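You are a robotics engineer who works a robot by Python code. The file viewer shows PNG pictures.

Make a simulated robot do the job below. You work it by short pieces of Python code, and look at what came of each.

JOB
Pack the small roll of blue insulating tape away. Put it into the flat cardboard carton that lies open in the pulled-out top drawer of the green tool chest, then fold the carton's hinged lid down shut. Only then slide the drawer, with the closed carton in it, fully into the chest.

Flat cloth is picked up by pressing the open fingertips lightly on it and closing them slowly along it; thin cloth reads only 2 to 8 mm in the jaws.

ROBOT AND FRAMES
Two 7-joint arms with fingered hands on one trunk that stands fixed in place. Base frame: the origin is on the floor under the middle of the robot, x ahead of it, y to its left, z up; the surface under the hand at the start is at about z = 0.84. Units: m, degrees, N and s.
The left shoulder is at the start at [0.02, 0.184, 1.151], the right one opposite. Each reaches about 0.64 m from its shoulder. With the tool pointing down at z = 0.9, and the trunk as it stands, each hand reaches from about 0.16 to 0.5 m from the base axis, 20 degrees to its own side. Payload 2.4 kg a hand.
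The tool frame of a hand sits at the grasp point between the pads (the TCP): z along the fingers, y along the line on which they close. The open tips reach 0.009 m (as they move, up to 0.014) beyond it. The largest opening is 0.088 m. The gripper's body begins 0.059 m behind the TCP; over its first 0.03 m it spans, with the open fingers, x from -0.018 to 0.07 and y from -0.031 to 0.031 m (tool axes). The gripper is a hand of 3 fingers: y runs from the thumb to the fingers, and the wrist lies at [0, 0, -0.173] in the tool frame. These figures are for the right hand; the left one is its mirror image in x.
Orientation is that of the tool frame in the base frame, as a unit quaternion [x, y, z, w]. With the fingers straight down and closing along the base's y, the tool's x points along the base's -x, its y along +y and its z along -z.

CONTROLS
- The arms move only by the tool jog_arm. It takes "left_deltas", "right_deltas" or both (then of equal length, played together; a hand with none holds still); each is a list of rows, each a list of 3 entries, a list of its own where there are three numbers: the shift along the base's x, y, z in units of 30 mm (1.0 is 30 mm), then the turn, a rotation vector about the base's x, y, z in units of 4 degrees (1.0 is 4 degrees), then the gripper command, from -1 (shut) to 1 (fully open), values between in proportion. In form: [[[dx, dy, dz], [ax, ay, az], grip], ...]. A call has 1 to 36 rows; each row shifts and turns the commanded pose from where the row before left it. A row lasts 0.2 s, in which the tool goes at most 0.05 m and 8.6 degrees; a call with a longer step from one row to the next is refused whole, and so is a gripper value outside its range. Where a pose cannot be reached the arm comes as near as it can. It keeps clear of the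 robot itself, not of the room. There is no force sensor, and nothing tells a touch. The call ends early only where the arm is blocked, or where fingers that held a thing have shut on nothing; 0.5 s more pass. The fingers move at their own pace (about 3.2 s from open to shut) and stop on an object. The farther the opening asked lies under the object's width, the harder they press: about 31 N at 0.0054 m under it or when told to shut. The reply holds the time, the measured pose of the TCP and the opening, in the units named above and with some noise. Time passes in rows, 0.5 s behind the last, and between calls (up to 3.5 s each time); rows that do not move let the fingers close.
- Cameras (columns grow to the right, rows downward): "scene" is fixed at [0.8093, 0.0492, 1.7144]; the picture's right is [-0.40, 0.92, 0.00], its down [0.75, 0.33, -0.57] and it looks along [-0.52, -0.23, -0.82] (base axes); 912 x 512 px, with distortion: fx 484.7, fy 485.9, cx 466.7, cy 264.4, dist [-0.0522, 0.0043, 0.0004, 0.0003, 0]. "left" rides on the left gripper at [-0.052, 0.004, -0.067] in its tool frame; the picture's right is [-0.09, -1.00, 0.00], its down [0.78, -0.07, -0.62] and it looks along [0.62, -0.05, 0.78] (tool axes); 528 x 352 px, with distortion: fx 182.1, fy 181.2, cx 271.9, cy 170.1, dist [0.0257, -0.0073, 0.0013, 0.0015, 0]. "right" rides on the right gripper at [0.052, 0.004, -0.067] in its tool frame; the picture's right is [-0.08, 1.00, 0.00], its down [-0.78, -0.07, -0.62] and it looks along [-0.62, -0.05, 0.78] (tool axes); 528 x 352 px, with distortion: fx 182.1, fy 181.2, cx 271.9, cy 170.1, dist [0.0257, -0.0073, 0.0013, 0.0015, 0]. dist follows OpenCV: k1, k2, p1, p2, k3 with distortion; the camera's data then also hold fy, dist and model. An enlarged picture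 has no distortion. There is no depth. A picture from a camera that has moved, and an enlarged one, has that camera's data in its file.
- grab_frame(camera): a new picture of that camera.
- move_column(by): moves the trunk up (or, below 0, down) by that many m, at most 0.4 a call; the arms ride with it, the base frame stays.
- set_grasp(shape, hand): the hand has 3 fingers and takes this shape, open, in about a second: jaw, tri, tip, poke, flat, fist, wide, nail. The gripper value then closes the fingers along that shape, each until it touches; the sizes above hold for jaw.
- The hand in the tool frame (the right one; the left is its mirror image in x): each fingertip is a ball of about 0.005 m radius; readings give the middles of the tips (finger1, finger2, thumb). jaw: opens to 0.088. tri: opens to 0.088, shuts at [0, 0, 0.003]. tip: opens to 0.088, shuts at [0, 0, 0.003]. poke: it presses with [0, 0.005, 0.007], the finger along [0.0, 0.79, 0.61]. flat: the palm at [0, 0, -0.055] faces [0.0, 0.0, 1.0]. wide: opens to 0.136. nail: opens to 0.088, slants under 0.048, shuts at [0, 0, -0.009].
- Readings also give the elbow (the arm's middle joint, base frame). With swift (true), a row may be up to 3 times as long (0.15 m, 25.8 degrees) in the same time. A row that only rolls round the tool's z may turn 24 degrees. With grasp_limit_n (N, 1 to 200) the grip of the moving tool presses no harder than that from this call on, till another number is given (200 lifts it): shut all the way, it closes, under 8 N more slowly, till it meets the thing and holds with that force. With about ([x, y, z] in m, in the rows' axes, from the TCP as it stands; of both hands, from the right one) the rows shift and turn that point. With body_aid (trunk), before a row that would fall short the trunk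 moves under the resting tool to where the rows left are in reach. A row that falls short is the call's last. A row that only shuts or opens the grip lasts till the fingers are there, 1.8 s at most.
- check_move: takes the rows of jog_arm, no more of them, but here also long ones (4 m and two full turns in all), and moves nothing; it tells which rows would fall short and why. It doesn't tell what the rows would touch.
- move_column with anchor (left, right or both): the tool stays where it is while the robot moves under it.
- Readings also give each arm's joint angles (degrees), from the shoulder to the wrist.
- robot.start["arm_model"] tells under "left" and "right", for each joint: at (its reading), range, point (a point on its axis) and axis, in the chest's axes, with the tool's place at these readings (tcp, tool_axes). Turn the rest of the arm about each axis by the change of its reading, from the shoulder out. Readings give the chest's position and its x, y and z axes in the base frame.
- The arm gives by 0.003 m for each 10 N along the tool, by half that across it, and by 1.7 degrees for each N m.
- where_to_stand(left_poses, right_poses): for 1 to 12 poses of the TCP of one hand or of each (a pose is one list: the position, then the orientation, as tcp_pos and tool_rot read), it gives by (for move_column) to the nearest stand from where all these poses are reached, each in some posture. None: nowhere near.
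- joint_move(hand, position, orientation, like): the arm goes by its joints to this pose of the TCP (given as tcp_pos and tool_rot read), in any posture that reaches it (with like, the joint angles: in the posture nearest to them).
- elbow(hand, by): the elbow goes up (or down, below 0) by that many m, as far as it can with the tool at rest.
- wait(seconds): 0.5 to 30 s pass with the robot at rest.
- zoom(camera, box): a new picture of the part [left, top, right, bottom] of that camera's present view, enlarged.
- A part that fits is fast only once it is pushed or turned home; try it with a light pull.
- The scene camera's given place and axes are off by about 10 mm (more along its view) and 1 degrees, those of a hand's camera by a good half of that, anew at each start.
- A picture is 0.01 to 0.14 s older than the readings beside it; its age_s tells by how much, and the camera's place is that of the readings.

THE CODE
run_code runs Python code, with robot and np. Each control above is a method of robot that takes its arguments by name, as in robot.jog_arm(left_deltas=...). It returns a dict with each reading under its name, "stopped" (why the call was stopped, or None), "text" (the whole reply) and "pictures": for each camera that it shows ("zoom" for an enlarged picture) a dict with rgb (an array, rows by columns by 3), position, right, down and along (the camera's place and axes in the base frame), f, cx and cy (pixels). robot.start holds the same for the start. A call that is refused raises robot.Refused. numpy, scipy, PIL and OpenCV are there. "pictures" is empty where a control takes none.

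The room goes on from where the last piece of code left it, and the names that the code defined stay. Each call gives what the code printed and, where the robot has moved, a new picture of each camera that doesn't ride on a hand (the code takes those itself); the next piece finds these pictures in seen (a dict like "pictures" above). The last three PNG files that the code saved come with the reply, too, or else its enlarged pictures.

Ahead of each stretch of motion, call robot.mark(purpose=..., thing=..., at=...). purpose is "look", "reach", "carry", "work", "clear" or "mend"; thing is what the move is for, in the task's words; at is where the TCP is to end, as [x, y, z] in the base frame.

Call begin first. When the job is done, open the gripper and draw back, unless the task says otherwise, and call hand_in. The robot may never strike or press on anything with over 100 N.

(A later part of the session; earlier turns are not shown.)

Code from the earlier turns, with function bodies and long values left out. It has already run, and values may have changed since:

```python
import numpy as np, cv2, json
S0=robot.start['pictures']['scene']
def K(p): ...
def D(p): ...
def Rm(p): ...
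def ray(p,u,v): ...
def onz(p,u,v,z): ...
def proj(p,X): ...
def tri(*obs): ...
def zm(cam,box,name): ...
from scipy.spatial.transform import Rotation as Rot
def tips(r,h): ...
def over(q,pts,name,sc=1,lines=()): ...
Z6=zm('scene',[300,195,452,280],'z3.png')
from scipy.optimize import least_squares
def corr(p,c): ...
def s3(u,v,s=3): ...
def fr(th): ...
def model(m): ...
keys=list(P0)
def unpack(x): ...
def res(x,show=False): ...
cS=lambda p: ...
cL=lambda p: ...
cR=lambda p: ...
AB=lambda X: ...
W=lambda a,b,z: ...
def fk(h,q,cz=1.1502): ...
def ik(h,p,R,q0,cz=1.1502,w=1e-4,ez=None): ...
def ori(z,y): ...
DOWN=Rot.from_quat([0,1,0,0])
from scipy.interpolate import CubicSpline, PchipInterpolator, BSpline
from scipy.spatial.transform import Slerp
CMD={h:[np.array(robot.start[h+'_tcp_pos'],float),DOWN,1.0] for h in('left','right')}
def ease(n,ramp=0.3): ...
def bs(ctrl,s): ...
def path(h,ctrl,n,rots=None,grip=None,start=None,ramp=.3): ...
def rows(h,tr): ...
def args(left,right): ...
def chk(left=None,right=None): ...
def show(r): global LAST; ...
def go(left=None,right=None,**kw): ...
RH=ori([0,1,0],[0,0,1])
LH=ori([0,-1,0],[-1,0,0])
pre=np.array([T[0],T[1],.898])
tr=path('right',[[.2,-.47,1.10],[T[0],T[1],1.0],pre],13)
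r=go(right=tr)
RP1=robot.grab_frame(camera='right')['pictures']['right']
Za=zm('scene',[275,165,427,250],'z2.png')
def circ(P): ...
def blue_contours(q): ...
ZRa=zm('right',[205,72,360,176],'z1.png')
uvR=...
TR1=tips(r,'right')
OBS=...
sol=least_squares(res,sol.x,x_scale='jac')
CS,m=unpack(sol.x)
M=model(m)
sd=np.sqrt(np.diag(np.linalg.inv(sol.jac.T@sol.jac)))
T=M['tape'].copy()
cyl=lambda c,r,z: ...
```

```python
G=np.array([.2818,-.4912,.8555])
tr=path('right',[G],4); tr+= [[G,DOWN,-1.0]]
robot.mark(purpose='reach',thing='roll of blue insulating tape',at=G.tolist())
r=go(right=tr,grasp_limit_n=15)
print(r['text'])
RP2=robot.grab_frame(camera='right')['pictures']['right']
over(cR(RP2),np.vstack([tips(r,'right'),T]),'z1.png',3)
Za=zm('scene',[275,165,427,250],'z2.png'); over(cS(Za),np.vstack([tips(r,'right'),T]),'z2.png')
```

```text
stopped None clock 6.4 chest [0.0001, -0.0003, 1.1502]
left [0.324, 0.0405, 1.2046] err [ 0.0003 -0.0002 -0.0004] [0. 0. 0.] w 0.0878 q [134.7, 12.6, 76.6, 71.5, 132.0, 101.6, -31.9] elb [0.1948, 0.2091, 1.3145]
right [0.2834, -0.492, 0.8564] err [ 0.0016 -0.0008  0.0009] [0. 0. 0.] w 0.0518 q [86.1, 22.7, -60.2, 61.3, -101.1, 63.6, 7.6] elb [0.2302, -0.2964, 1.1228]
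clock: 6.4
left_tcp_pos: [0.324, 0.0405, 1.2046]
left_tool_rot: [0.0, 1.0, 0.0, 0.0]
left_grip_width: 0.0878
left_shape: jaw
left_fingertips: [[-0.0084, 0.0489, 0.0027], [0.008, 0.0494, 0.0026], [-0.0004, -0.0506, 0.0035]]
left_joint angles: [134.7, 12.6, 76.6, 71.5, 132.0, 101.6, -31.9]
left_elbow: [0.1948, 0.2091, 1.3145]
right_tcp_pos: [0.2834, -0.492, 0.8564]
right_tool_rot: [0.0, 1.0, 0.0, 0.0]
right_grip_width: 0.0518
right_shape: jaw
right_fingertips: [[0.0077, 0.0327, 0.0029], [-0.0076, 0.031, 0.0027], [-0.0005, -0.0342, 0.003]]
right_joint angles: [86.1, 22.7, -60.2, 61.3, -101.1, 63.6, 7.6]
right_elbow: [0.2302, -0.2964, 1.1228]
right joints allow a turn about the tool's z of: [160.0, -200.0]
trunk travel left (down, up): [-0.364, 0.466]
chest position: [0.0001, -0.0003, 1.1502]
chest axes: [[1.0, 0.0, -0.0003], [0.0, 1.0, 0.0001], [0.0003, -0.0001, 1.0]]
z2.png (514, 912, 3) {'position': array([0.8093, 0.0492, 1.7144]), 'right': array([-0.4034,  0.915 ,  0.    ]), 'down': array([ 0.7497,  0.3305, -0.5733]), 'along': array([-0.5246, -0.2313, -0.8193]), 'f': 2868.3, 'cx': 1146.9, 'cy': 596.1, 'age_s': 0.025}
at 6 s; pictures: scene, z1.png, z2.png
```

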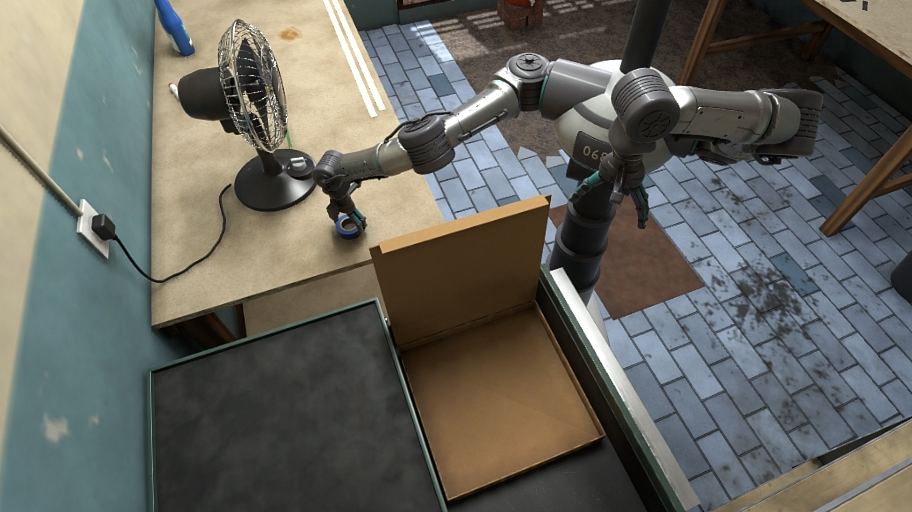

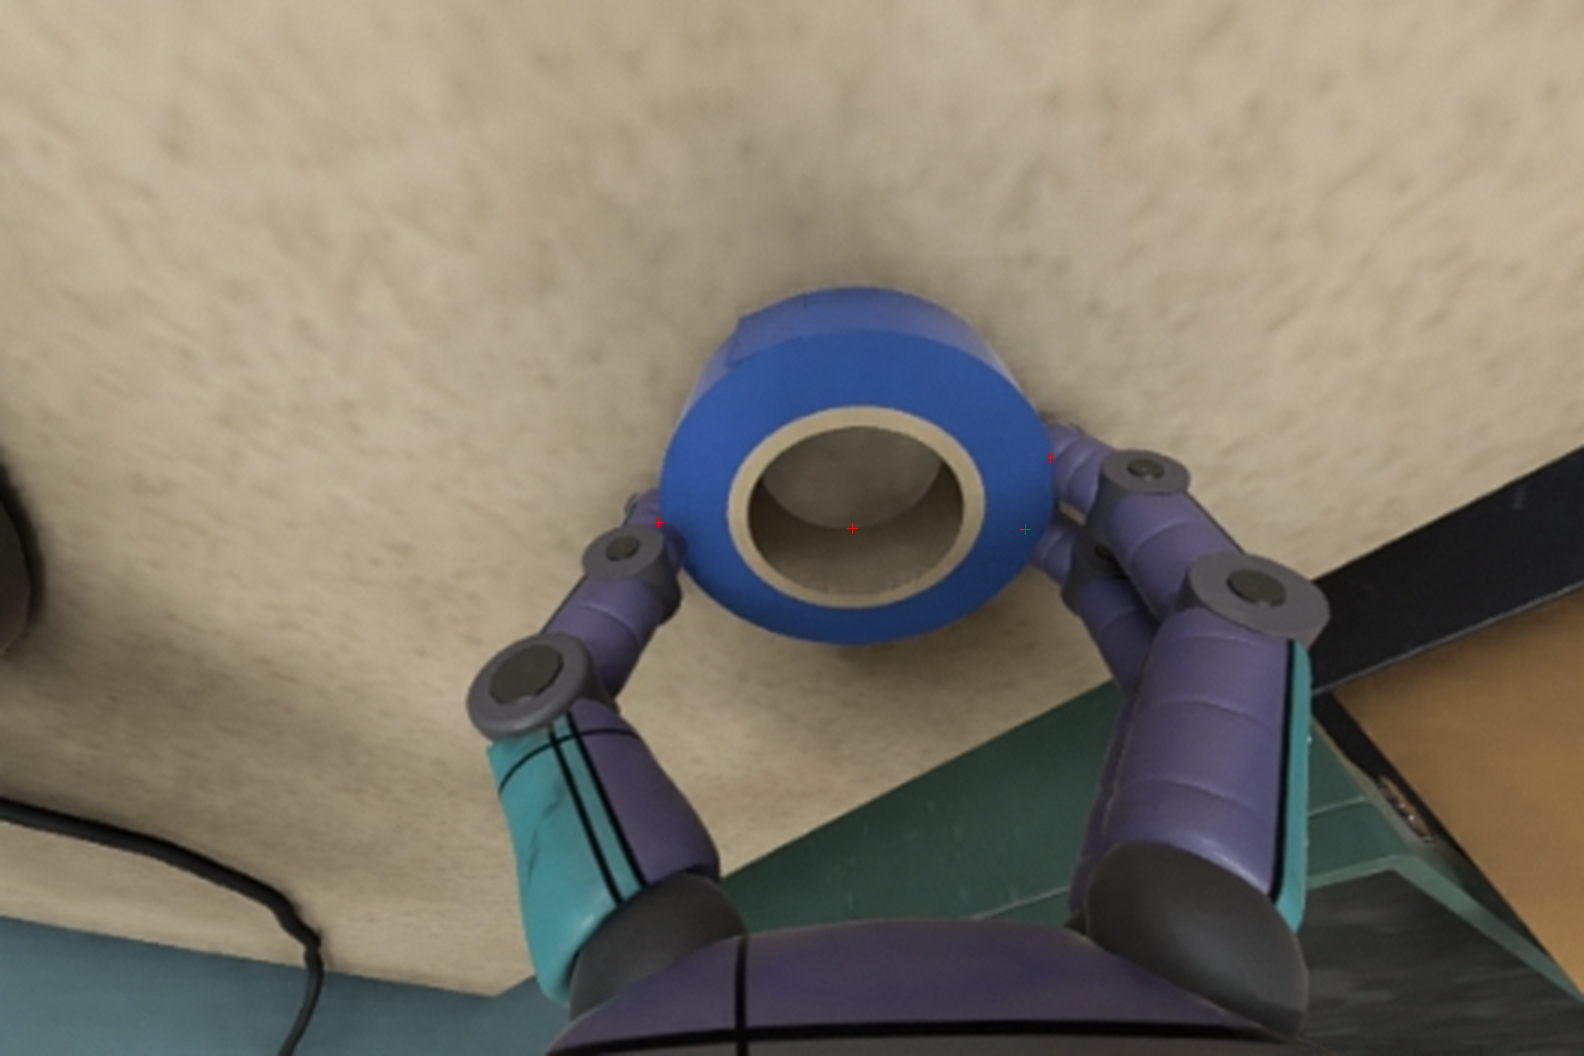

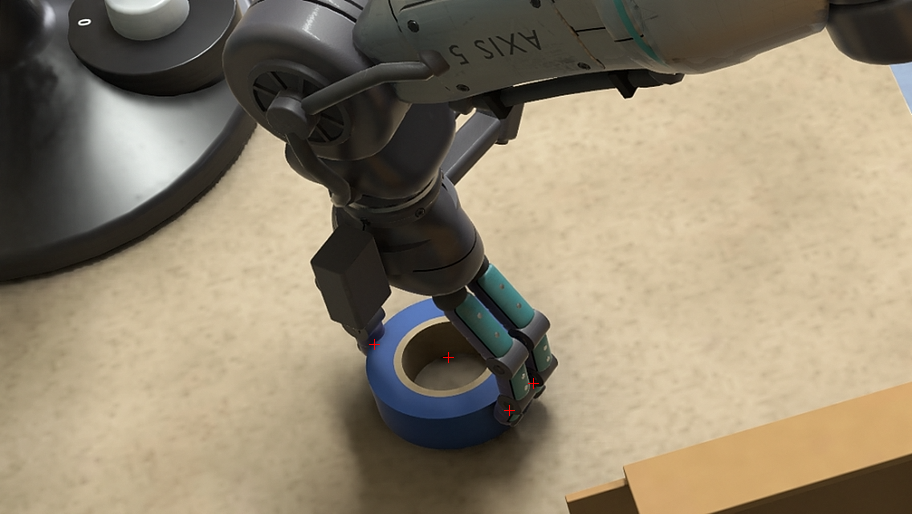

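```python
Hp=np.array([.36,0,1.22]); n=22
trR=path('right',[[G[0],G[1],.96],[.29,-.44,1.15],[.34,-.2,1.22],Hp],n,rots=[(.12,DOWN),(.95,RH)],ramp=.25)
trL=path('left',[[.34,.085,1.215],Hp+[0,.06,0]],n-2,rots=[(1,LH)],ramp=.2); trL+=[trL[-1]]*2
chk(trL,trR)
def liddist(P):
    a,b,z=AB(P); da=max(.098-a,0,a-.132); db=max(.19-b,0,b-.53); dz=max(z-1.085,0); return np.sqrt(da*da+db*db+dz*dz)
q=np.array(LAST['right_joint angles'])
for (P,R,g),(Pl,Rl,_) in zip(trR,trL):
    q,e=ik('right',P,R,q); pts=fk('right',q)[2]
    print(P,'tcp-lid %.3f wrist-lid %.3f forearm-lid %.3f'%(liddist(P),liddist(pts[5]),min(liddist(x) for x in np.linspace(pts[3],pts[5],8))),pts[5],q.round(),'gap %.3f'%np.linalg.norm(P-Pl))
```

```text
left_deltas 22 max step 0.0033 7.01
right_deltas 22 max step 0.0394 6.02
every row is in reach
left fingertips at the last pose, as now bent (base frame): [[0.31, 0.057, 1.21], [0.31, 0.057, 1.226], [0.409, 0.057, 1.218]]
right fingertips at the last pose, as now bent (base frame): [[0.352, 0.002, 1.252], [0.368, 0.002, 1.251], [0.36, 0.002, 1.186]]
[ 0.2818 -0.4912  0.8611] tcp-lid 0.247 wrist-lid 0.247 forearm-lid 0.148 [ 0.2819 -0.4912  1.0342] [  87.   22.  -61.   63. -101.   64.    7.] gap 0.635
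[ 0.2819 -0.4908  0.8775] tcp-lid 0.246 wrist-lid 0.246 forearm-lid 0.148 [ 0.2819 -0.4908  1.0506] [  90.   21.  -63.   65. -102.   65.    6.] gap 0.628
[ 0.2821 -0.4893  0.9032] tcp-lid 0.245 wrist-lid 0.245 forearm-lid 0.149 [ 0.2822 -0.4893  1.0763] [  94.   19.  -66.   69. -104.   68.    5.] gap 0.616
[ 0.2828 -0.4854  0.9361] tcp-lid 0.242 wrist-lid 0.243 forearm-lid 0.154 [ 0.2828 -0.4854  1.1092] [  99.   17.  -69.   73. -106.   71.    5.] gap 0.600
[ 0.2841 -0.478   0.9732] tcp-lid 0.235 wrist-lid 0.254 forearm-lid 0.172 [ 0.2841 -0.4934  1.1456] [ 104.   18.  -72.   70. -110.   80.    7.] gap 0.581
[ 0.2862 -0.4664  1.0107] tcp-lid 0.225 wrist-lid 0.268 forearm-lid 0.191 [ 0.2863 -0.4998  1.1806] [ 109.   20.  -75.   66. -114.   89.    9.] gap 0.559
[ 0.2892 -0.4503  1.0465] tcp-lid 0.212 wrist-lid 0.280 forearm-lid 0.208 [ 0.2893 -0.5013  1.2119] [ 114.   20.  -76.   62. -117.   98.   12.] gap 0.534
[ 0.2932 -0.4294  1.0797] tcp-lid 0.194 wrist-lid 0.289 forearm-lid 0.220 [ 0.2933 -0.4975  1.2388] [ 118.   20.  -76.   60. -118.  107.   16.] gap 0.508
[ 0.2982 -0.404   1.1094] tcp-lid 0.175 wrist-lid 0.292 forearm-lid 0.229 [ 0.2983 -0.4884  1.2605] [ 121.   19.  -75.   59. -119.  114.   20.] gap 0.479
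[ 0.3041 -0.3746  1.1349] tcp-lid 0.156 wrist-lid 0.291 forearm-lid 0.255 [ 0.3041 -0.4744  1.2763] [ 130.   18.  -64.   60. -127.  114.   28.] gap 0.447
[ 0.3105 -0.3421  1.156 ] tcp-lid 0.140 wrist-lid 0.285 forearm-lid 0.272 [ 0.3106 -0.4561  1.2863] [ 137.   17.  -55.   62. -131.  114.   35.] gap 0.414
[ 0.3171 -0.3072  1.1731] tcp-lid 0.127 wrist-lid 0.274 forearm-lid 0.274 [ 0.3172 -0.4342  1.2907] [ 141.   15.  -49.   67. -130.  114.   41.] gap 0.379
[ 0.3237 -0.2708  1.1866] tcp-lid 0.118 wrist-lid 0.259 forearm-lid 0.259 [ 0.3237 -0.4094  1.2902] [ 144.   12.  -45.   72. -126.  115.   45.] gap 0.342
[ 0.3299 -0.2333  1.1971] tcp-lid 0.116 wrist-lid 0.242 forearm-lid 0.242 [ 0.33   -0.3821  1.2856] [ 145.    8.  -41.   77. -121.  114.   48.] gap 0.303
[ 0.3359 -0.1952  1.2051] tcp-lid 0.120 wrist-lid 0.222 forearm-lid 0.222 [ 0.3359 -0.3524  1.2776] [ 147.    5.  -36.   83. -114.  113.   50.] gap 0.264
[ 0.3414 -0.1567  1.211 ] tcp-lid 0.126 wrist-lid 0.200 forearm-lid 0.200 [ 0.3415 -0.3206  1.2666] [ 148.    2.  -31.   88. -108.  111.   52.] gap 0.223
[ 0.3466 -0.1178  1.2152] tcp-lid 0.134 wrist-lid 0.177 forearm-lid 0.177 [ 0.3467 -0.2867  1.2533] [ 148.   -1.  -26.   92. -101.  108.   52.] gap 0.182
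[ 0.3512 -0.0804  1.2179] tcp-lid 0.146 wrist-lid 0.156 forearm-lid 0.156 [ 0.3513 -0.2522  1.2388] [148.  -3. -20.  95. -94. 106.  52.] gap 0.142
[ 0.355  -0.0475  1.2193] tcp-lid 0.159 wrist-lid 0.140 forearm-lid 0.140 [ 0.3551 -0.2205  1.225 ] [147.  -6. -14.  97. -87. 104.  51.] gap 0.108
[ 0.3578 -0.0219  1.2199] tcp-lid 0.171 wrist-lid 0.135 forearm-lid 0.135 [ 0.3578 -0.195   1.2199] [147.  -7.  -9.  97. -84. 100.  51.] gap 0.082
[ 0.3594 -0.0056  1.22  ] tcp-lid 0.179 wrist-lid 0.135 forearm-lid 0.135 [ 0.3595 -0.1787  1.22  ] [147.  -9.  -8.  96. -82.  98.  52.] gap 0.066
[0.36 0.   1.22] tcp-lid 0.182 wrist-lid 0.135 forearm-lid 0.135 [ 0.3601 -0.1731  1.22  ] [147.  -9.  -6.  96. -82.  97.  52.] gap 0.060
at 6 s; pictures: scene
```

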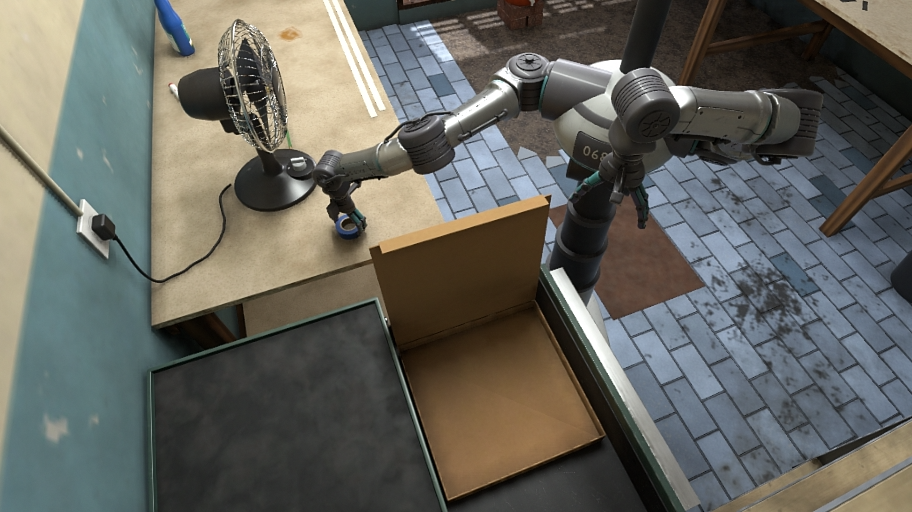

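```python
trR=path('right',[[G[0],G[1],.96],[.29,-.44,1.15],[.34,-.2,1.22],Hp],n,rots=[(.28,DOWN),(.99,RH)],ramp=.25)
c=chk(trL,trR)
assert 'every row is in reach' in c['text']
robot.mark(purpose='carry',thing='roll of blue insulating tape',at=Hp.tolist())
r=go(trL,trR)
print(r['right_fingertips'])
RP3=robot.grab_frame(camera='right')['pictures']['right']; LP3=robot.grab_frame(camera='left')['pictures']['left']
both=np.vstack([tips(r,'right'),tips(r,'left')])
over(cR(RP3),both,'z1.png',2); over(cL(LP3),both,'z2.png',2)
u,v=proj(cS(S0),Hp)[0]
Za=zm('scene',[int(u-70),int(v-50),int(u+108),int(v+50)],'z3.png'); over(cS(Za),both,'z3.png')
```

```text
left_deltas 22 max step 0.0033 7.01
right_deltas 22 max step 0.0394 7.03
every row is in reach
left fingertips at the last pose, as now bent (base frame): [[0.31, 0.057, 1.21], [0.31, 0.057, 1.226], [0.409, 0.057, 1.218]]
right fingertips at the last pose, as now bent (base frame): [[0.352, 0.002, 1.252], [0.368, 0.002, 1.251], [0.36, 0.002, 1.186]]
stopped None clock 11.1 chest [0.0002, -0.0001, 1.1503]
left [0.3593, 0.0597, 1.2168] err [-0.0007 -0.0003 -0.0032] [-0.   0.1 -0.1] w 0.0878 q [80.2, 50.0, 119.9, 95.2, 155.8, 51.4, 29.9] elb [0.1893, 0.354, 1.1338]
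right [0.3623, 0.0001, 1.2197] err [ 0.0023  0.0001 -0.0003] [ 0.2  0.1 -0.1] w 0.052 q [146.9, -4.1, -1.5, 95.4, -86.0, 91.8, 51.6] elb [0.1713, -0.1678, 1.3339]
[[0.0077, 0.0327, 0.0029], [-0.0076, 0.031, 0.0027], [-0.0005, -0.0342, 0.003]]
z3.png (514, 912, 3) {'position': array([0.8093, 0.0492, 1.7144]), 'right': array([-0.4034,  0.915 ,  0.    ]), 'down': array([ 0.7497,  0.3305, -0.5733]), 'along': array([-0.5246, -0.2313, -0.8193]), 'f': 2445.5, 'cx': -193.3, 'cy': 534.0, 'age_s': 0.031}
at 11 s; pictures: scene, z1.png, z2.png, z3.png
```

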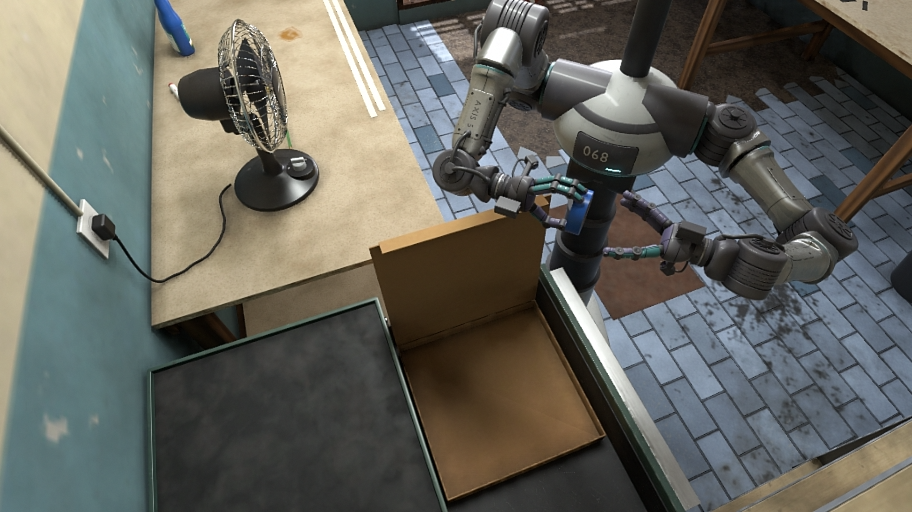

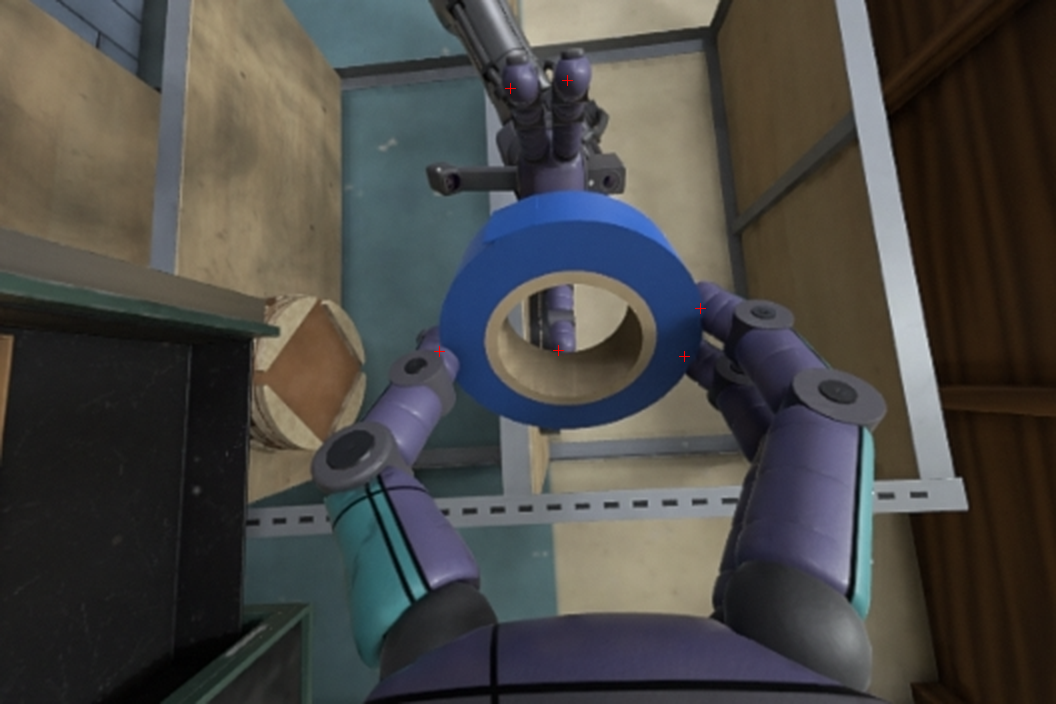

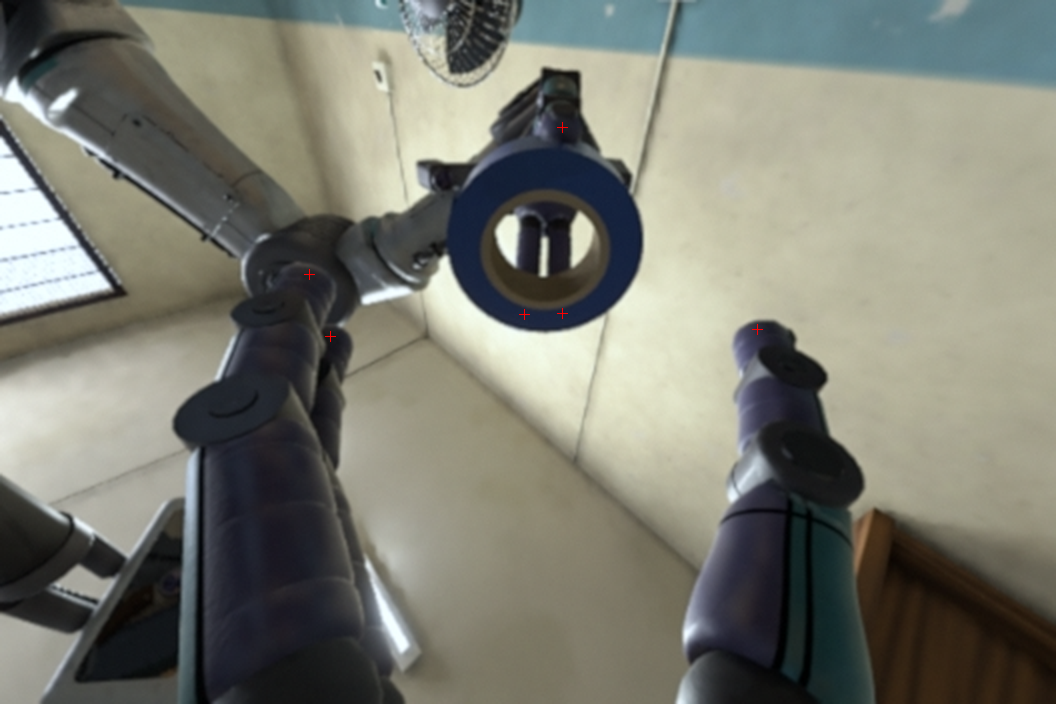

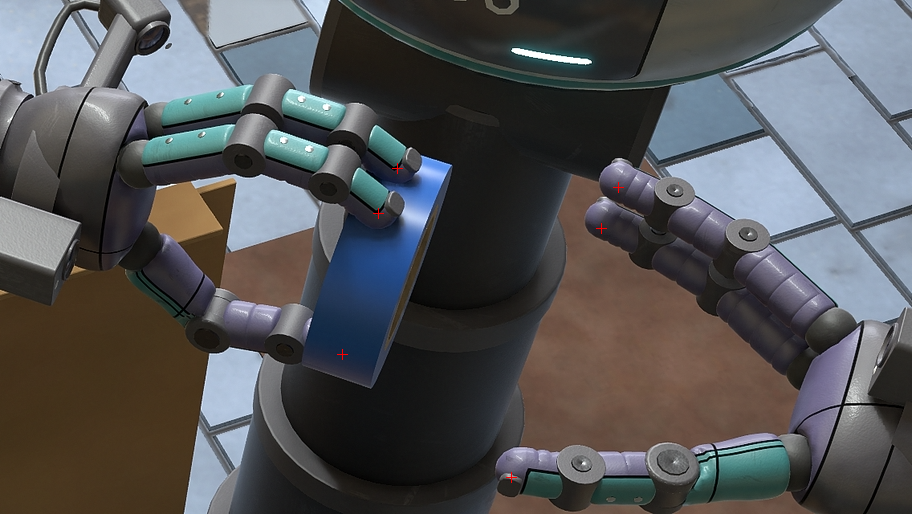

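```python
def onplane(q,u,v,p0,n):
    o,d=ray(q,u,v); return o+d*((np.array(p0)-o)@n)/(d@n)
ZLb=zm('left',[190,60,355,170],'z1.png'); ZRb=zm('right',[185,90,385,222],'z2.png')
for q,ys in ((cL(ZLb),(.012,.015,.018)),(cR(ZRb),(-.006,-.004,-.002))):
    c=blue_contours(q)
    for y in ys:
        P=np.array([onplane(q,u,v,[0,y,0],np.array([0,1,0.])) for u,v in c]); print(y,circ(P[:,[0,2]]))
cy_=lambda c,r,y:[[c[0]+r*np.cos(t),y,c[1]+r*np.sin(t)] for t in np.linspace(0,2*np.pi,25)]
over(cS(Za),both,'z3.png',lines=[cy_([.361,1.2195],.031,-.004),cy_([.361,1.2195],.031,.015)])
```

```text
z1.png (354, 528, 3) {'position': array([0.3557, 0.1272, 1.1652]), 'right': array([ 0.996 , -0.0007, -0.0891]), 'down': array([0.0704, 0.6208, 0.7808]), 'along': array([ 0.0548, -0.784 ,  0.6184]), 'f': 585.6, 'cx': 262.5, 'cy': 354.0, 'age_s': 0.019}
z2.png (354, 528, 3) {'position': array([ 0.3083, -0.0658,  1.2248]), 'right': array([ 0.0836, -0.003 ,  0.9965]), 'down': array([ 0.7799, -0.6222, -0.0673]), 'along': array([ 0.6202,  0.7828, -0.0496]), 'f': 484.4, 'cx': 230.4, 'cy': 214.6, 'age_s': 0.035}
0.012 (array([0.3607, 1.222 ]), np.float64(0.021701969071874074))
0.015 (array([0.3605, 1.2206]), np.float64(0.021127653743653697))
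0.018 (array([0.3604, 1.2192]), np.float64(0.020553338415441217))
-0.006 (array([0.3569, 1.2202]), np.float64(0.019997066148028216))
-0.004 (array([0.3586, 1.2203]), np.float64(0.020609497460792128))
-0.002 (array([0.3602, 1.2203]), np.float64(0.021221928773465164))
at 11 s; pictures: z1.png, z2.png, z3.png
```

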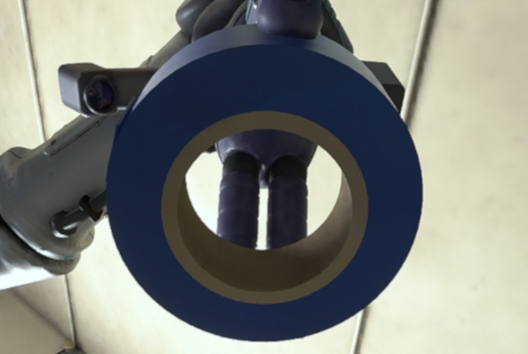

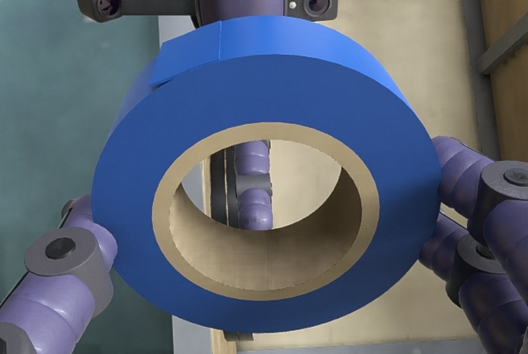

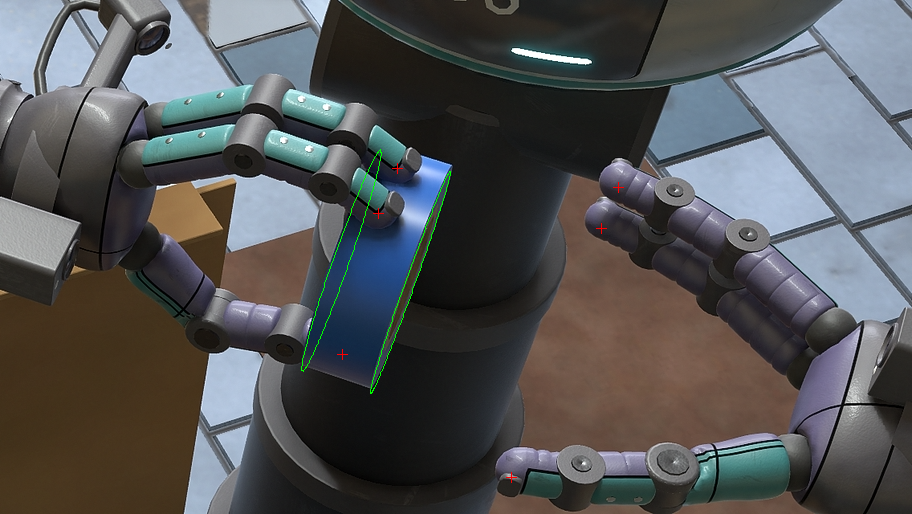

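```python
GL=np.array([.3597,.010,1.221])
tr=path('left',[GL],4); tr+=[[GL,LH,-1.0]]
robot.mark(purpose='reach',thing='roll of blue insulating tape (hand-over to the left hand)',at=GL.tolist())
r=go(left=tr,grasp_limit_n=15)
print(r['left_fingertips'],r['right_fingertips'])
both=np.vstack([tips(r,'right'),tips(r,'left')])
ZLb=zm('left',[130,60,420,253],'z1.png'); ZRb=zm('right',[150,50,420,230],'z2.png')
over(cL(ZLb),both,'z1.png',2); over(cR(ZRb),both,'z2.png',2)
Za=zm('scene',[int(u-85),int(v-50),int(u+93),int(v+50)],'z3.png')
```

```text
stopped None clock 14.5 chest [0.0001, -0.0001, 1.1499]
left [0.3593, 0.0114, 1.2187] err [-0.0004  0.0014 -0.0023] [-0.   0.3 -0.1] w 0.0524 q [80.8, 42.1, 119.3, 96.6, 148.4, 44.1, 35.6] elb [0.2092, 0.3293, 1.1333]
right [0.361, 0.0004, 1.221] err [0.001  0.0004 0.001 ] [ 0.1  0.  -0.2] w 0.052 q [147.2, -4.1, -1.5, 95.5, -86.0, 91.9, 51.6] elb [0.171, -0.1701, 1.3368]
[[-0.0083, 0.031, 0.0029], [0.0081, 0.0318, 0.0032], [-0.0005, -0.0353, 0.003]] [[0.0077, 0.0327, 0.0029], [-0.0076, 0.031, 0.0027], [-0.0005, -0.0342, 0.003]]
z1.png (354, 528, 3) {'position': array([0.3558, 0.0777, 1.1654]), 'right': array([ 0.9961, -0.0023, -0.0887]), 'down': array([0.071 , 0.6197, 0.7817]), 'along': array([ 0.0531, -0.7849,  0.6174]), 'f': 334.6, 'cx': 259.3, 'cy': 202.0, 'age_s': 0.024}
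z2.png (354, 528, 3) {'position': array([ 0.3094, -0.0665,  1.2255]), 'right': array([0.0822, 0.0005, 0.9966]), 'down': array([ 0.7806, -0.6217, -0.064 ]), 'along': array([ 0.6196,  0.7832, -0.0515]), 'f': 358.8, 'cx': 239.7, 'cy': 236.0, 'age_s': 0.04}
z3.png (514, 912, 3) {'position': array([0.8093, 0.0492, 1.7144]), 'right': array([-0.4034,  0.915 ,  0.    ]), 'down': array([ 0.7497,  0.3305, -0.5733]), 'along': array([-0.5246, -0.2313, -0.8193]), 'f': 2451.5, 'cx': -117.8, 'cy': 534.3, 'age_s': 0.036}
at 14 s; pictures: scene, z1.png, z2.png, z3.png
```

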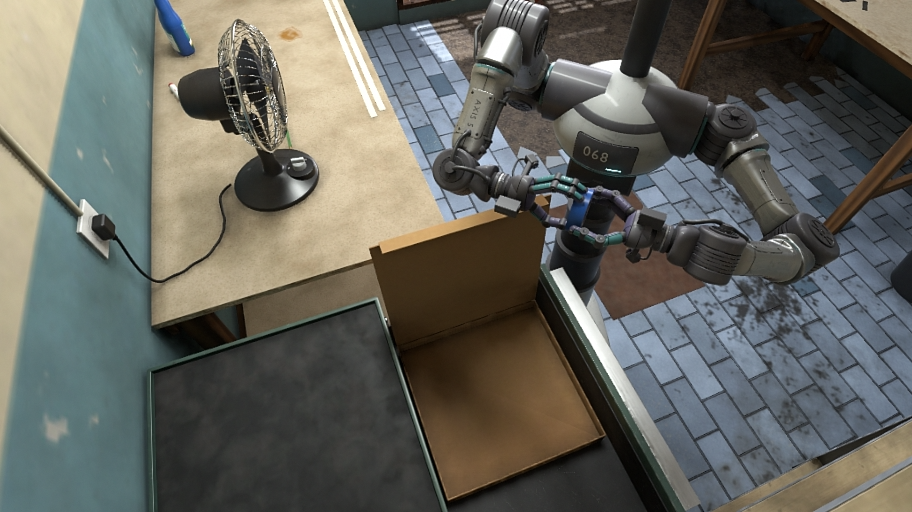

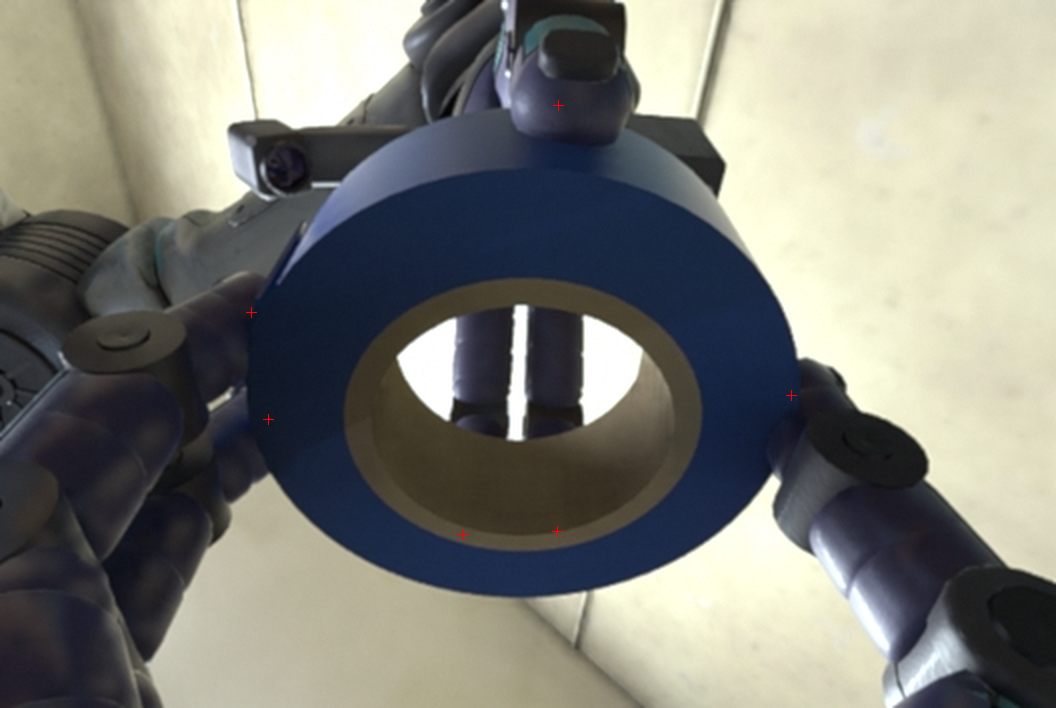

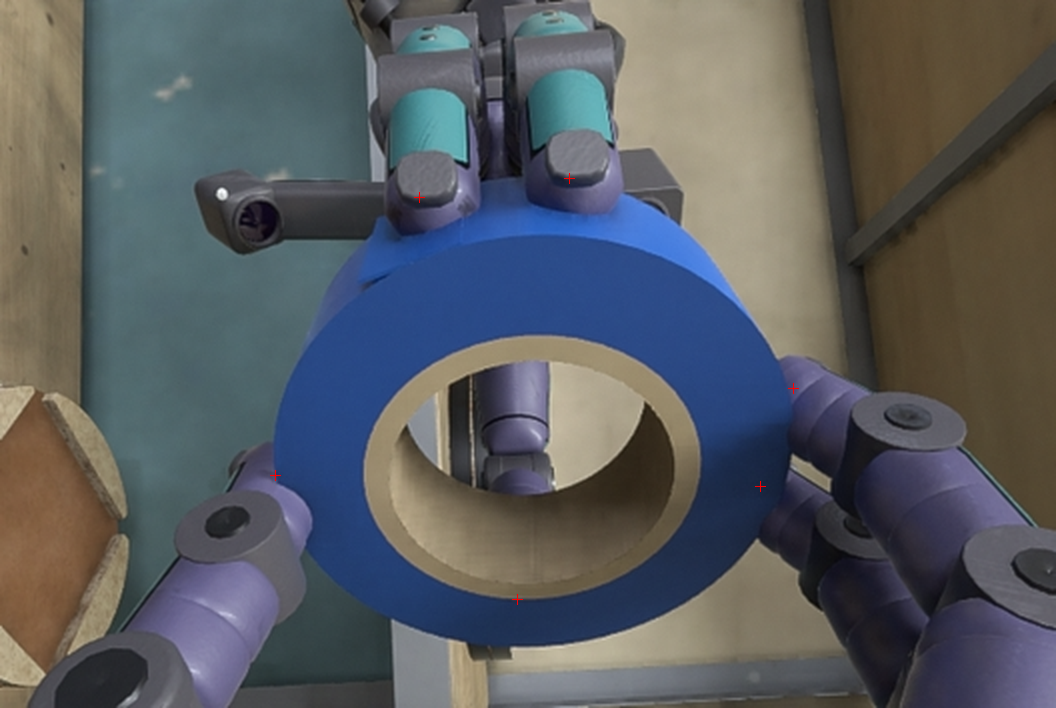

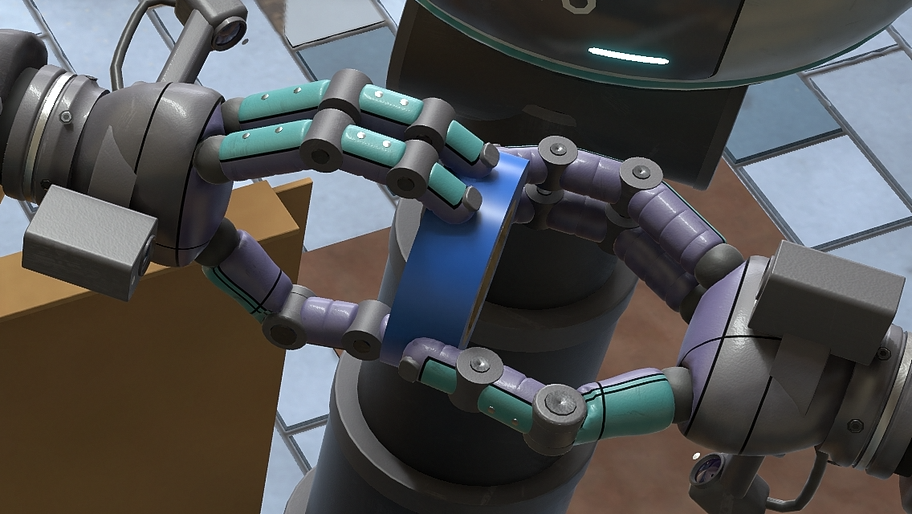

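```python
def RO(psi,p):
    psi,p=np.radians([psi,p]); z=W(np.cos(p)*np.cos(psi),np.cos(p)*np.sin(psi),-np.sin(p)); y=W(np.sin(p)*np.cos(psi),np.sin(p)*np.sin(psi),np.cos(p)); return ori(z,y)
LD=ori([0,0,-1],[-1,0,0]); dz=np.array([0,0,.12])
def arc(phi,rr=.275,b=.29,off=.012):
    ph=np.radians(phi); return W(m['ca']+rr*np.cos(ph)-off*np.sin(ph),b,m['cz']+rr*np.sin(ph)+off*np.cos(ph))
for psi0,p0 in ((-30,55),(-10,60),(-40,45)):
    seq=[[Hp+[0,-.04,0],RH,.6],[W(.06,.29,1.02)+dz,RO(psi0,p0),.6]]
    for ph in (93,75,60,45,30,15,0):
        f=min(1,(93-ph)/70); seq.append([arc(ph)+dz,RO(psi0+(15-psi0)*f,p0+(43-p0)*f),.6])
    seq+=[[W(.35,.22,.86)+dz,RO(15,45),.6],[W(.29,.09,.85)+dz,RO(10,50),.6],[W(.28,.09,.805)+dz,RO(10,50),.6],[W(.28,.3,.805)+dz,RO(30,47),.6],[W(.28,.5,.805)+dz,RO(50,42),.6]]
    print(psi0,p0)
    q=np.array(LAST['right_joint angles'])
    for P,R,g in seq:
        q,e=ik('right',P,R,q); print('   ',AB(P-dz),q.round(),round(e,4),AB(fk('right',q)[2][3]-dz))
    Ls=[CMD['left'],[W(.26,.275,.88),LD,-1],[W(.26,.275,.72)+dz,LD,-1]]
    Lp=[W(.36,-.10,.95)+dz,LD,-1]
    chk([[GL+[0,.03,0],LH,-1]]+[Lp]*(len(seq)-1),seq)
chk(Ls,[seq[0],seq[1],seq[1]])
```

```text
-30 55
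    [0.2263 0.2828 1.1   ] [147.   1.  -6.  95. -91.  96.  51.] 0.0 [-0.012   0.2555  1.2166]
    [0.06 0.29 1.02] [ 170.  -21.  -36.  127. -125.   82.   46.] 0.0 [-0.0231  0.1366  1.2522]
    [0.0982 0.29   1.0134] [ 167.  -23.  -29.  123. -119.   80.   51.] 0.0 [-0.0078  0.1373  1.2452]
    [0.1842 0.29   1.0082] [ 165.  -23.  -14.  115. -107.   65.   70.] 0.0 [0.0029 0.1395 1.2395]
    [0.2517 0.29   0.9836] [158. -23.  -3. 107. -99.  48.  80.] 0.0 [0.0237 0.154  1.226 ]
    [0.3106 0.29   0.9424] [147. -23.   6.  98. -91.  29.  83.] 0.0 [0.0516 0.1767 1.1999]
    [0.3568 0.29   0.8873] [131. -23.  13.  86. -66.  10.  63.] 0.0 [0.0813 0.2021 1.1551]
    [0.3871 0.29   0.8222] [112. -23.  16.  70.  20.   7. -27.] 0.0 [0.1036 0.2226 1.0893]
    [0.3996 0.29   0.7514] [ 92. -23.  15.  49.  46.   7. -61.] 0.0 [0.1085 0.2282 1.0112]
    [0.35 0.22 0.86] [127. -19.  34.  93.  49.  21. -55.] 0.0 [0.0833 0.2127 1.1461]
    [0.29 0.09 0.85] [126. -22.  57. 109.  58.  44. -60.] 0.0 [0.0899 0.1934 1.1444]
    [0.28  0.09  0.805] [114. -23.  53. 109.  47.  52. -56.] 0.0 [0.1052 0.2067 1.101 ]
    [0.28  0.3   0.805] [112.   3.  37. 104.  38.  42. -57.] 0.0 [0.0491 0.3039 1.1017]
    [0.28  0.5   0.805] [101.  10.  29.  63.  60.  24. -80.] 0.0 [0.0327 0.3319 1.0531]
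left_deltas 14 max step 0.3676 90.0
right_deltas 14 max step 0.21 56.85
every row is in reach
left fingertips at the last pose, as now bent (base frame): [[0.152, 0.334, 1.065], [0.151, 0.318, 1.065], [0.218, 0.326, 1.065]]
right fingertips at the last pose, as now bent (base frame): [[0.576, -0.151, 0.947], [0.574, -0.167, 0.946], [0.531, -0.155, 0.898]]
-10 60
    [0.2263 0.2828 1.1   ] [147.   1.  -6.  95. -91.  96.  51.] 0.0 [-0.012   0.2555  1.2166]
    [0.06 0.29 1.02] [ 170.  -23.  -37.  129. -122.   76.   61.] 0.0232 [-0.0182  0.1307  1.2498]
    [0.0982 0.29   1.0134] [ 170.  -23.  -26.  125. -118.   70.   69.] 0.0199 [-0.0139  0.1296  1.2478]
    [0.1842 0.29   1.0082] [ 170.  -23.   -8.  117. -111.   54.   88.] 0.0053 [-0.0073  0.1257  1.2443]
    [0.2517 0.29   0.9836] [ 162.  -23.    2.  109. -104.   38.   94.] 0.0 [0.0165 0.1435 1.2312]
    [0.3106 0.29   0.9424] [148. -23.   9.  98. -97.  22.  94.] 0.0 [0.0495 0.1724 1.2027]
    [0.3568 0.29   0.8873] [131. -23.  14.  86. -64.   8.  62.] 0.0 [0.0813 0.2013 1.1555]
    [0.3871 0.29   0.8222] [112. -23.  16.  70.  20.   7. -27.] 0.0 [0.1036 0.2226 1.0893]
    [0.3996 0.29   0.7514] [ 92. -23.  15.  49.  46.   7. -61.] 0.0 [0.1085 0.2282 1.0112]
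    [0.35 0.22 0.86] [127. -19.  34.  93.  49.  21. -55.] 0.0 [0.0834 0.2126 1.1462]
    [0.29 0.09 0.85] [126. -22.  57. 109.  58.  44. -60.] 0.0 [0.0899 0.1934 1.1444]
    [0.28  0.09  0.805] [114. -23.  53. 109.  47.  52. -56.] 0.0 [0.1052 0.2067 1.101 ]
    [0.28  0.3   0.805] [112.   3.  38. 104.  38.  42. -57.] 0.0 [0.0491 0.3039 1.1017]
    [0.28  0.5   0.805] [101.  10.  29.  63.  60.  24. -80.] 0.0 [0.0326 0.332  1.053 ]
left_deltas 14 max step 0.3676 90.0
right_deltas 14 max step 0.21 68.63
right hand would fall short: row 2, 3, 4, 5 (row 2: joint 1, 2 at its end (1 is at the shoulder); short by 0.045 m and 16.0 degrees; another posture of the arm reaches the last pose; with body_aid the robot looks for a place from which the rows are in reach)
left fingertips at the last pose, as now bent (base frame): [[0.152, 0.334, 1.065], [0.151, 0.318, 1.065], [0.218, 0.326, 1.065]]
right fingertips at the last pose, as now bent (base frame): [[0.576, -0.151, 0.947], [0.574, -0.167, 0.946], [0.531, -0.155, 0.898]]
-40 45
    [0.2263 0.2828 1.1   ] [147.   1.  -6.  95. -91.  96.  51.] 0.0 [-0.012   0.2555  1.2166]
    [0.06 0.29 1.02] [ 166.  -11.  -35.  124. -126.   87.   37.] 0.0 [-0.0376  0.1773  1.2555]
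    [0.0982 0.29   1.0134] [ 162.  -14.  -30.  120. -119.   86.   40.] 0.0 [-0.0179  0.1778  1.2475]
    [0.1842 0.29   1.0082] [ 160.  -22.  -19.  115. -102.   74.   58.] 0.0 [0.0116 0.1575 1.2339]
    [0.2517 0.29   0.9836] [156. -22.  -6. 108. -92.  55.  68.] 0.0 [0.0274 0.1634 1.2226]
    [0.3106 0.29   0.9424] [146. -22.   5.  99. -83.  33.  73.] 0.0 [0.0522 0.1808 1.1984]
    [0.3568 0.29   0.8873] [131. -23.  13.  86. -61.  12.  57.] 0.0 [0.0814 0.2024 1.1548]
    [0.3871 0.29   0.8222] [112. -23.  16.  70.  20.   7. -27.] 0.0 [0.1036 0.2226 1.0893]
    [0.3996 0.29   0.7514] [ 92. -23.  15.  49.  46.   7. -61.] 0.0 [0.1085 0.2282 1.0112]
    [0.35 0.22 0.86] [127. -19.  34.  93.  49.  21. -55.] 0.0 [0.0834 0.2127 1.1462]
    [0.29 0.09 0.85] [126. -22.  57. 109.  58.  44. -60.] 0.0 [0.0899 0.1934 1.1444]
    [0.28  0.09  0.805] [114. -23.  53. 109.  47.  52. -56.] 0.0 [0.1052 0.2067 1.101 ]
    [0.28  0.3   0.805] [112.   3.  37. 104.  38.  42. -57.] 0.0 [0.0491 0.3039 1.1017]
    [0.28  0.5   0.805] [101.  10.  29.  63.  60.  24. -80.] 0.0 [0.0326 0.3319 1.0531]
left_deltas 14 max step 0.3676 90.0
right_deltas 14 max step 0.21 45.26
every row is in reach
left fingertips at the last pose, as now bent (base frame): [[0.152, 0.334, 1.065], [0.151, 0.318, 1.065], [0.218, 0.326, 1.065]]
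right fingertips at the last pose, as now bent (base frame): [[0.576, -0.151, 0.947], [0.574, -0.167, 0.946], [0.531, -0.155, 0.898]]
left_deltas 3 max step 0.3421 90.0
right_deltas 3 max step 0.1847 45.26
every row is in reach
left fingertips at the last pose, as now bent (base frame): [[0.346, -0.002, 0.835], [0.345, -0.018, 0.835], [0.412, -0.01, 0.835]]
right fingertips at the last pose, as now bent (base frame): [[0.242, -0.138, 1.161], [0.258, -0.14, 1.16], [0.246, -0.186, 1.114]]
at 14 s; pictures: scene
```

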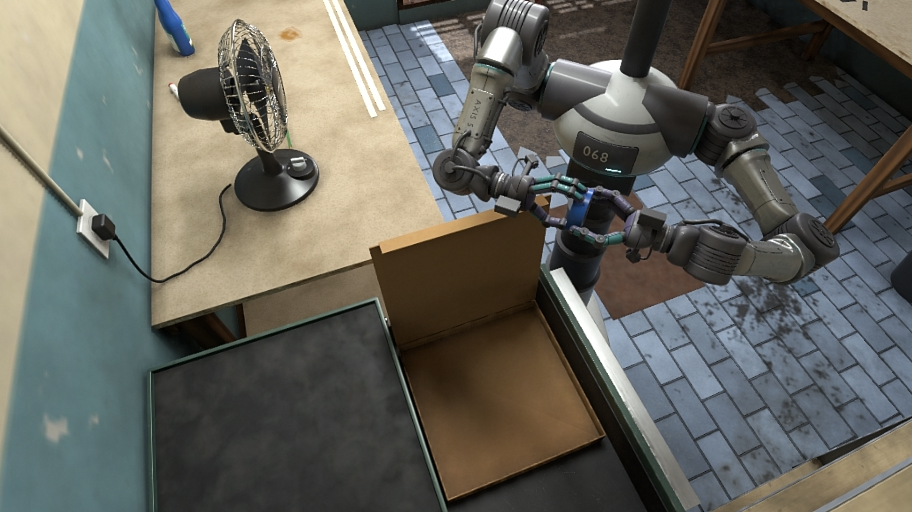

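```python
dz=np.array([0,0,.13])
Pw=W(.055,.30,1.02)+dz
robot.mark(purpose='clear',thing='roll of blue insulating tape (right hand lets go)',at=Hp.tolist())
r=go(right=[[Hp,RH,.7]])
print(r['left_fingertips'],r['right_fingertips'])
for psi0,p0 in ((-35,38),(-30,35)):
    seq=[[Hp+[0,-.04,0],RH,.6],[Pw,RO(psi0,p0),.6]]
    for ph in (93,75,60,45,30,15,0):
        f=min(1,(93-ph)/80); seq.append([arc(ph,.28,.30,.004)+dz,RO(psi0+(15-psi0)*f,p0+(43-p0)*f),.6])
    seq+=[[W(.35,.22,.86)+dz,RO(15,45),.6],[W(.29,.09,.85)+dz,RO(10,50),.6],[W(.28,.09,.805)+dz,RO(10,50),.6],[W(.28,.3,.805)+dz,RO(30,47),.6],[W(.28,.5,.805)+dz,RO(50,42),.6]]
    q=np.array(LAST['right_joint angles'])
    for P,R,g in seq:
        q,e=ik('right',P,R,q); print('   ',AB(P-dz),q.round(),round(e,4))
    chk([[GL+[0,.03,0],LH,-1]]+[Lp]*(len(seq)-1),seq)
Za=zm('scene',[int(u-85),int(v-50),int(u+93),int(v+50)],'z3.png')
```

```text
stopped None clock 16.0 chest [0.0001, -0.0001, 1.1499]
left [0.3593, 0.0115, 1.2188] err [-0.0004  0.0015 -0.0022] [ 0.1  0.2 -0.2] w 0.0516 q [80.8, 42.1, 119.4, 96.6, 148.4, 44.1, 35.5] elb [0.2092, 0.3293, 1.1333]
right [0.361, 0.0003, 1.2208] err [0.001  0.0003 0.0008] [ 0.2  0.1 -0.1] w 0.0736 q [147.2, -4.0, -1.5, 95.5, -86.0, 91.9, 51.7] elb [0.171, -0.1701, 1.3368]
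[[-0.0083, 0.031, 0.0029], [0.0081, 0.0318, 0.0032], [0.0005, -0.0341, 0.0034]] [[0.0069, 0.0421, 0.0035], [-0.0075, 0.0423, 0.0033], [-0.0007, -0.0434, 0.0028]]
    [0.2263 0.2828 1.09  ] [147.   1.  -6.  95. -91.  96.  51.] 0.0
    [0.055 0.3   1.02 ] [ 166.   -6.  -38.  124. -124.   89.   38.] 0.0
    [0.106  0.3    1.0188] [ 163.  -10.  -30.  119. -115.   87.   43.] 0.0
    [0.1932 0.3    1.0109] [159. -20. -20. 113. -98.  76.  58.] 0.0
    [0.2611 0.3    0.9839] [153. -23. -10. 105. -88.  59.  67.] 0.0
    [0.3198 0.3    0.9402] [143. -23.   0.  95. -83.  38.  72.] 0.0
    [0.3651 0.3    0.8829] [129. -23.   8.  82. -77.  19.  71.] 0.0
    [0.394  0.3    0.8158] [111. -23.  13.  65. -13.   3.   6.] 0.0
    [0.4046 0.3    0.7434] [ 90. -23.  13.  44.  77.   4. -91.] 0.0
    [0.35 0.22 0.86] [124. -12.  42.  94.  57.  27. -71.] 0.0
    [0.29 0.09 0.85] [127. -21.  59. 110.  60.  45. -63.] 0.0
    [0.28  0.09  0.805] [117. -23.  54. 110.  49.  50. -56.] 0.0
    [0.28  0.3   0.805] [115.   2.  37. 105.  40.  40. -57.] 0.0
    [0.28  0.5   0.805] [103.  10.  28.  64.  62.  24. -81.] 0.0
left_deltas 14 max step 0.3676 90.0
right_deltas 14 max step 0.21 39.25
every row is in reach
left fingertips at the last pose, as now bent (base frame): [[0.152, 0.334, 1.065], [0.151, 0.318, 1.065], [0.217, 0.326, 1.065]]
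right fingertips at the last pose, as now bent (base frame): [[0.584, -0.151, 0.964], [0.582, -0.167, 0.964], [0.525, -0.154, 0.901]]
    [0.2263 0.2828 1.09  ] [147.   1.  -6.  95. -91.  96.  51.] 0.0
    [0.055 0.3   1.02 ] [ 167.   -6.  -40.  127. -121.   88.   37.] 0.0
    [0.106  0.3    1.0188] [ 163.  -10.  -31.  123. -111.   86.   42.] 0.0
    [0.1932 0.3    1.0109] [160. -21. -20. 117. -93.  75.  57.] 0.0
    [0.2611 0.3    0.9839] [155. -21.  -7. 108. -85.  55.  65.] 0.0
    [0.3198 0.3    0.9402] [144. -22.   3.  97. -80.  35.  69.] 0.0
    [0.3651 0.3    0.8829] [129. -23.   8.  82. -73.  18.  67.] 0.0
    [0.394  0.3    0.8158] [111. -23.  13.  65.  -9.   3.   2.] 0.0
    [0.4046 0.3    0.7434] [ 90. -23.  13.  44.  77.   4. -91.] 0.0
    [0.35 0.22 0.86] [124. -12.  42.  94.  57.  27. -71.] 0.0
    [0.29 0.09 0.85] [127. -21.  59. 110.  60.  45. -63.] 0.0
    [0.28  0.09  0.805] [117. -23.  54. 110.  49.  50. -56.] 0.0
    [0.28  0.3   0.805] [115.   3.  37. 105.  40.  41. -57.] 0.0
    [0.28  0.5   0.805] [103.  10.  28.  64.  62.  24. -81.] 0.0
left_deltas 14 max step 0.3676 90.0
right_deltas 14 max step 0.21 37.99
every row is in reach
left fingertips at the last pose, as now bent (base frame): [[0.152, 0.334, 1.065], [0.151, 0.318, 1.065], [0.217, 0.326, 1.065]]
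right fingertips at the last pose, as now bent (base frame): [[0.584, -0.151, 0.964], [0.582, -0.167, 0.964], [0.525, -0.154, 0.901]]
z3.png (514, 912, 3) {'position': array([0.8093, 0.0492, 1.7144]), 'right': array([-0.4034,  0.915 ,  0.    ]), 'down': array([ 0.7497,  0.3305, -0.5733]), 'along': array([-0.5246, -0.2313, -0.8193]), 'f': 2451.5, 'cx': -117.8, 'cy': 534.3, 'age_s': 0.021}
at 16 s; pictures: scene, z3.png
```

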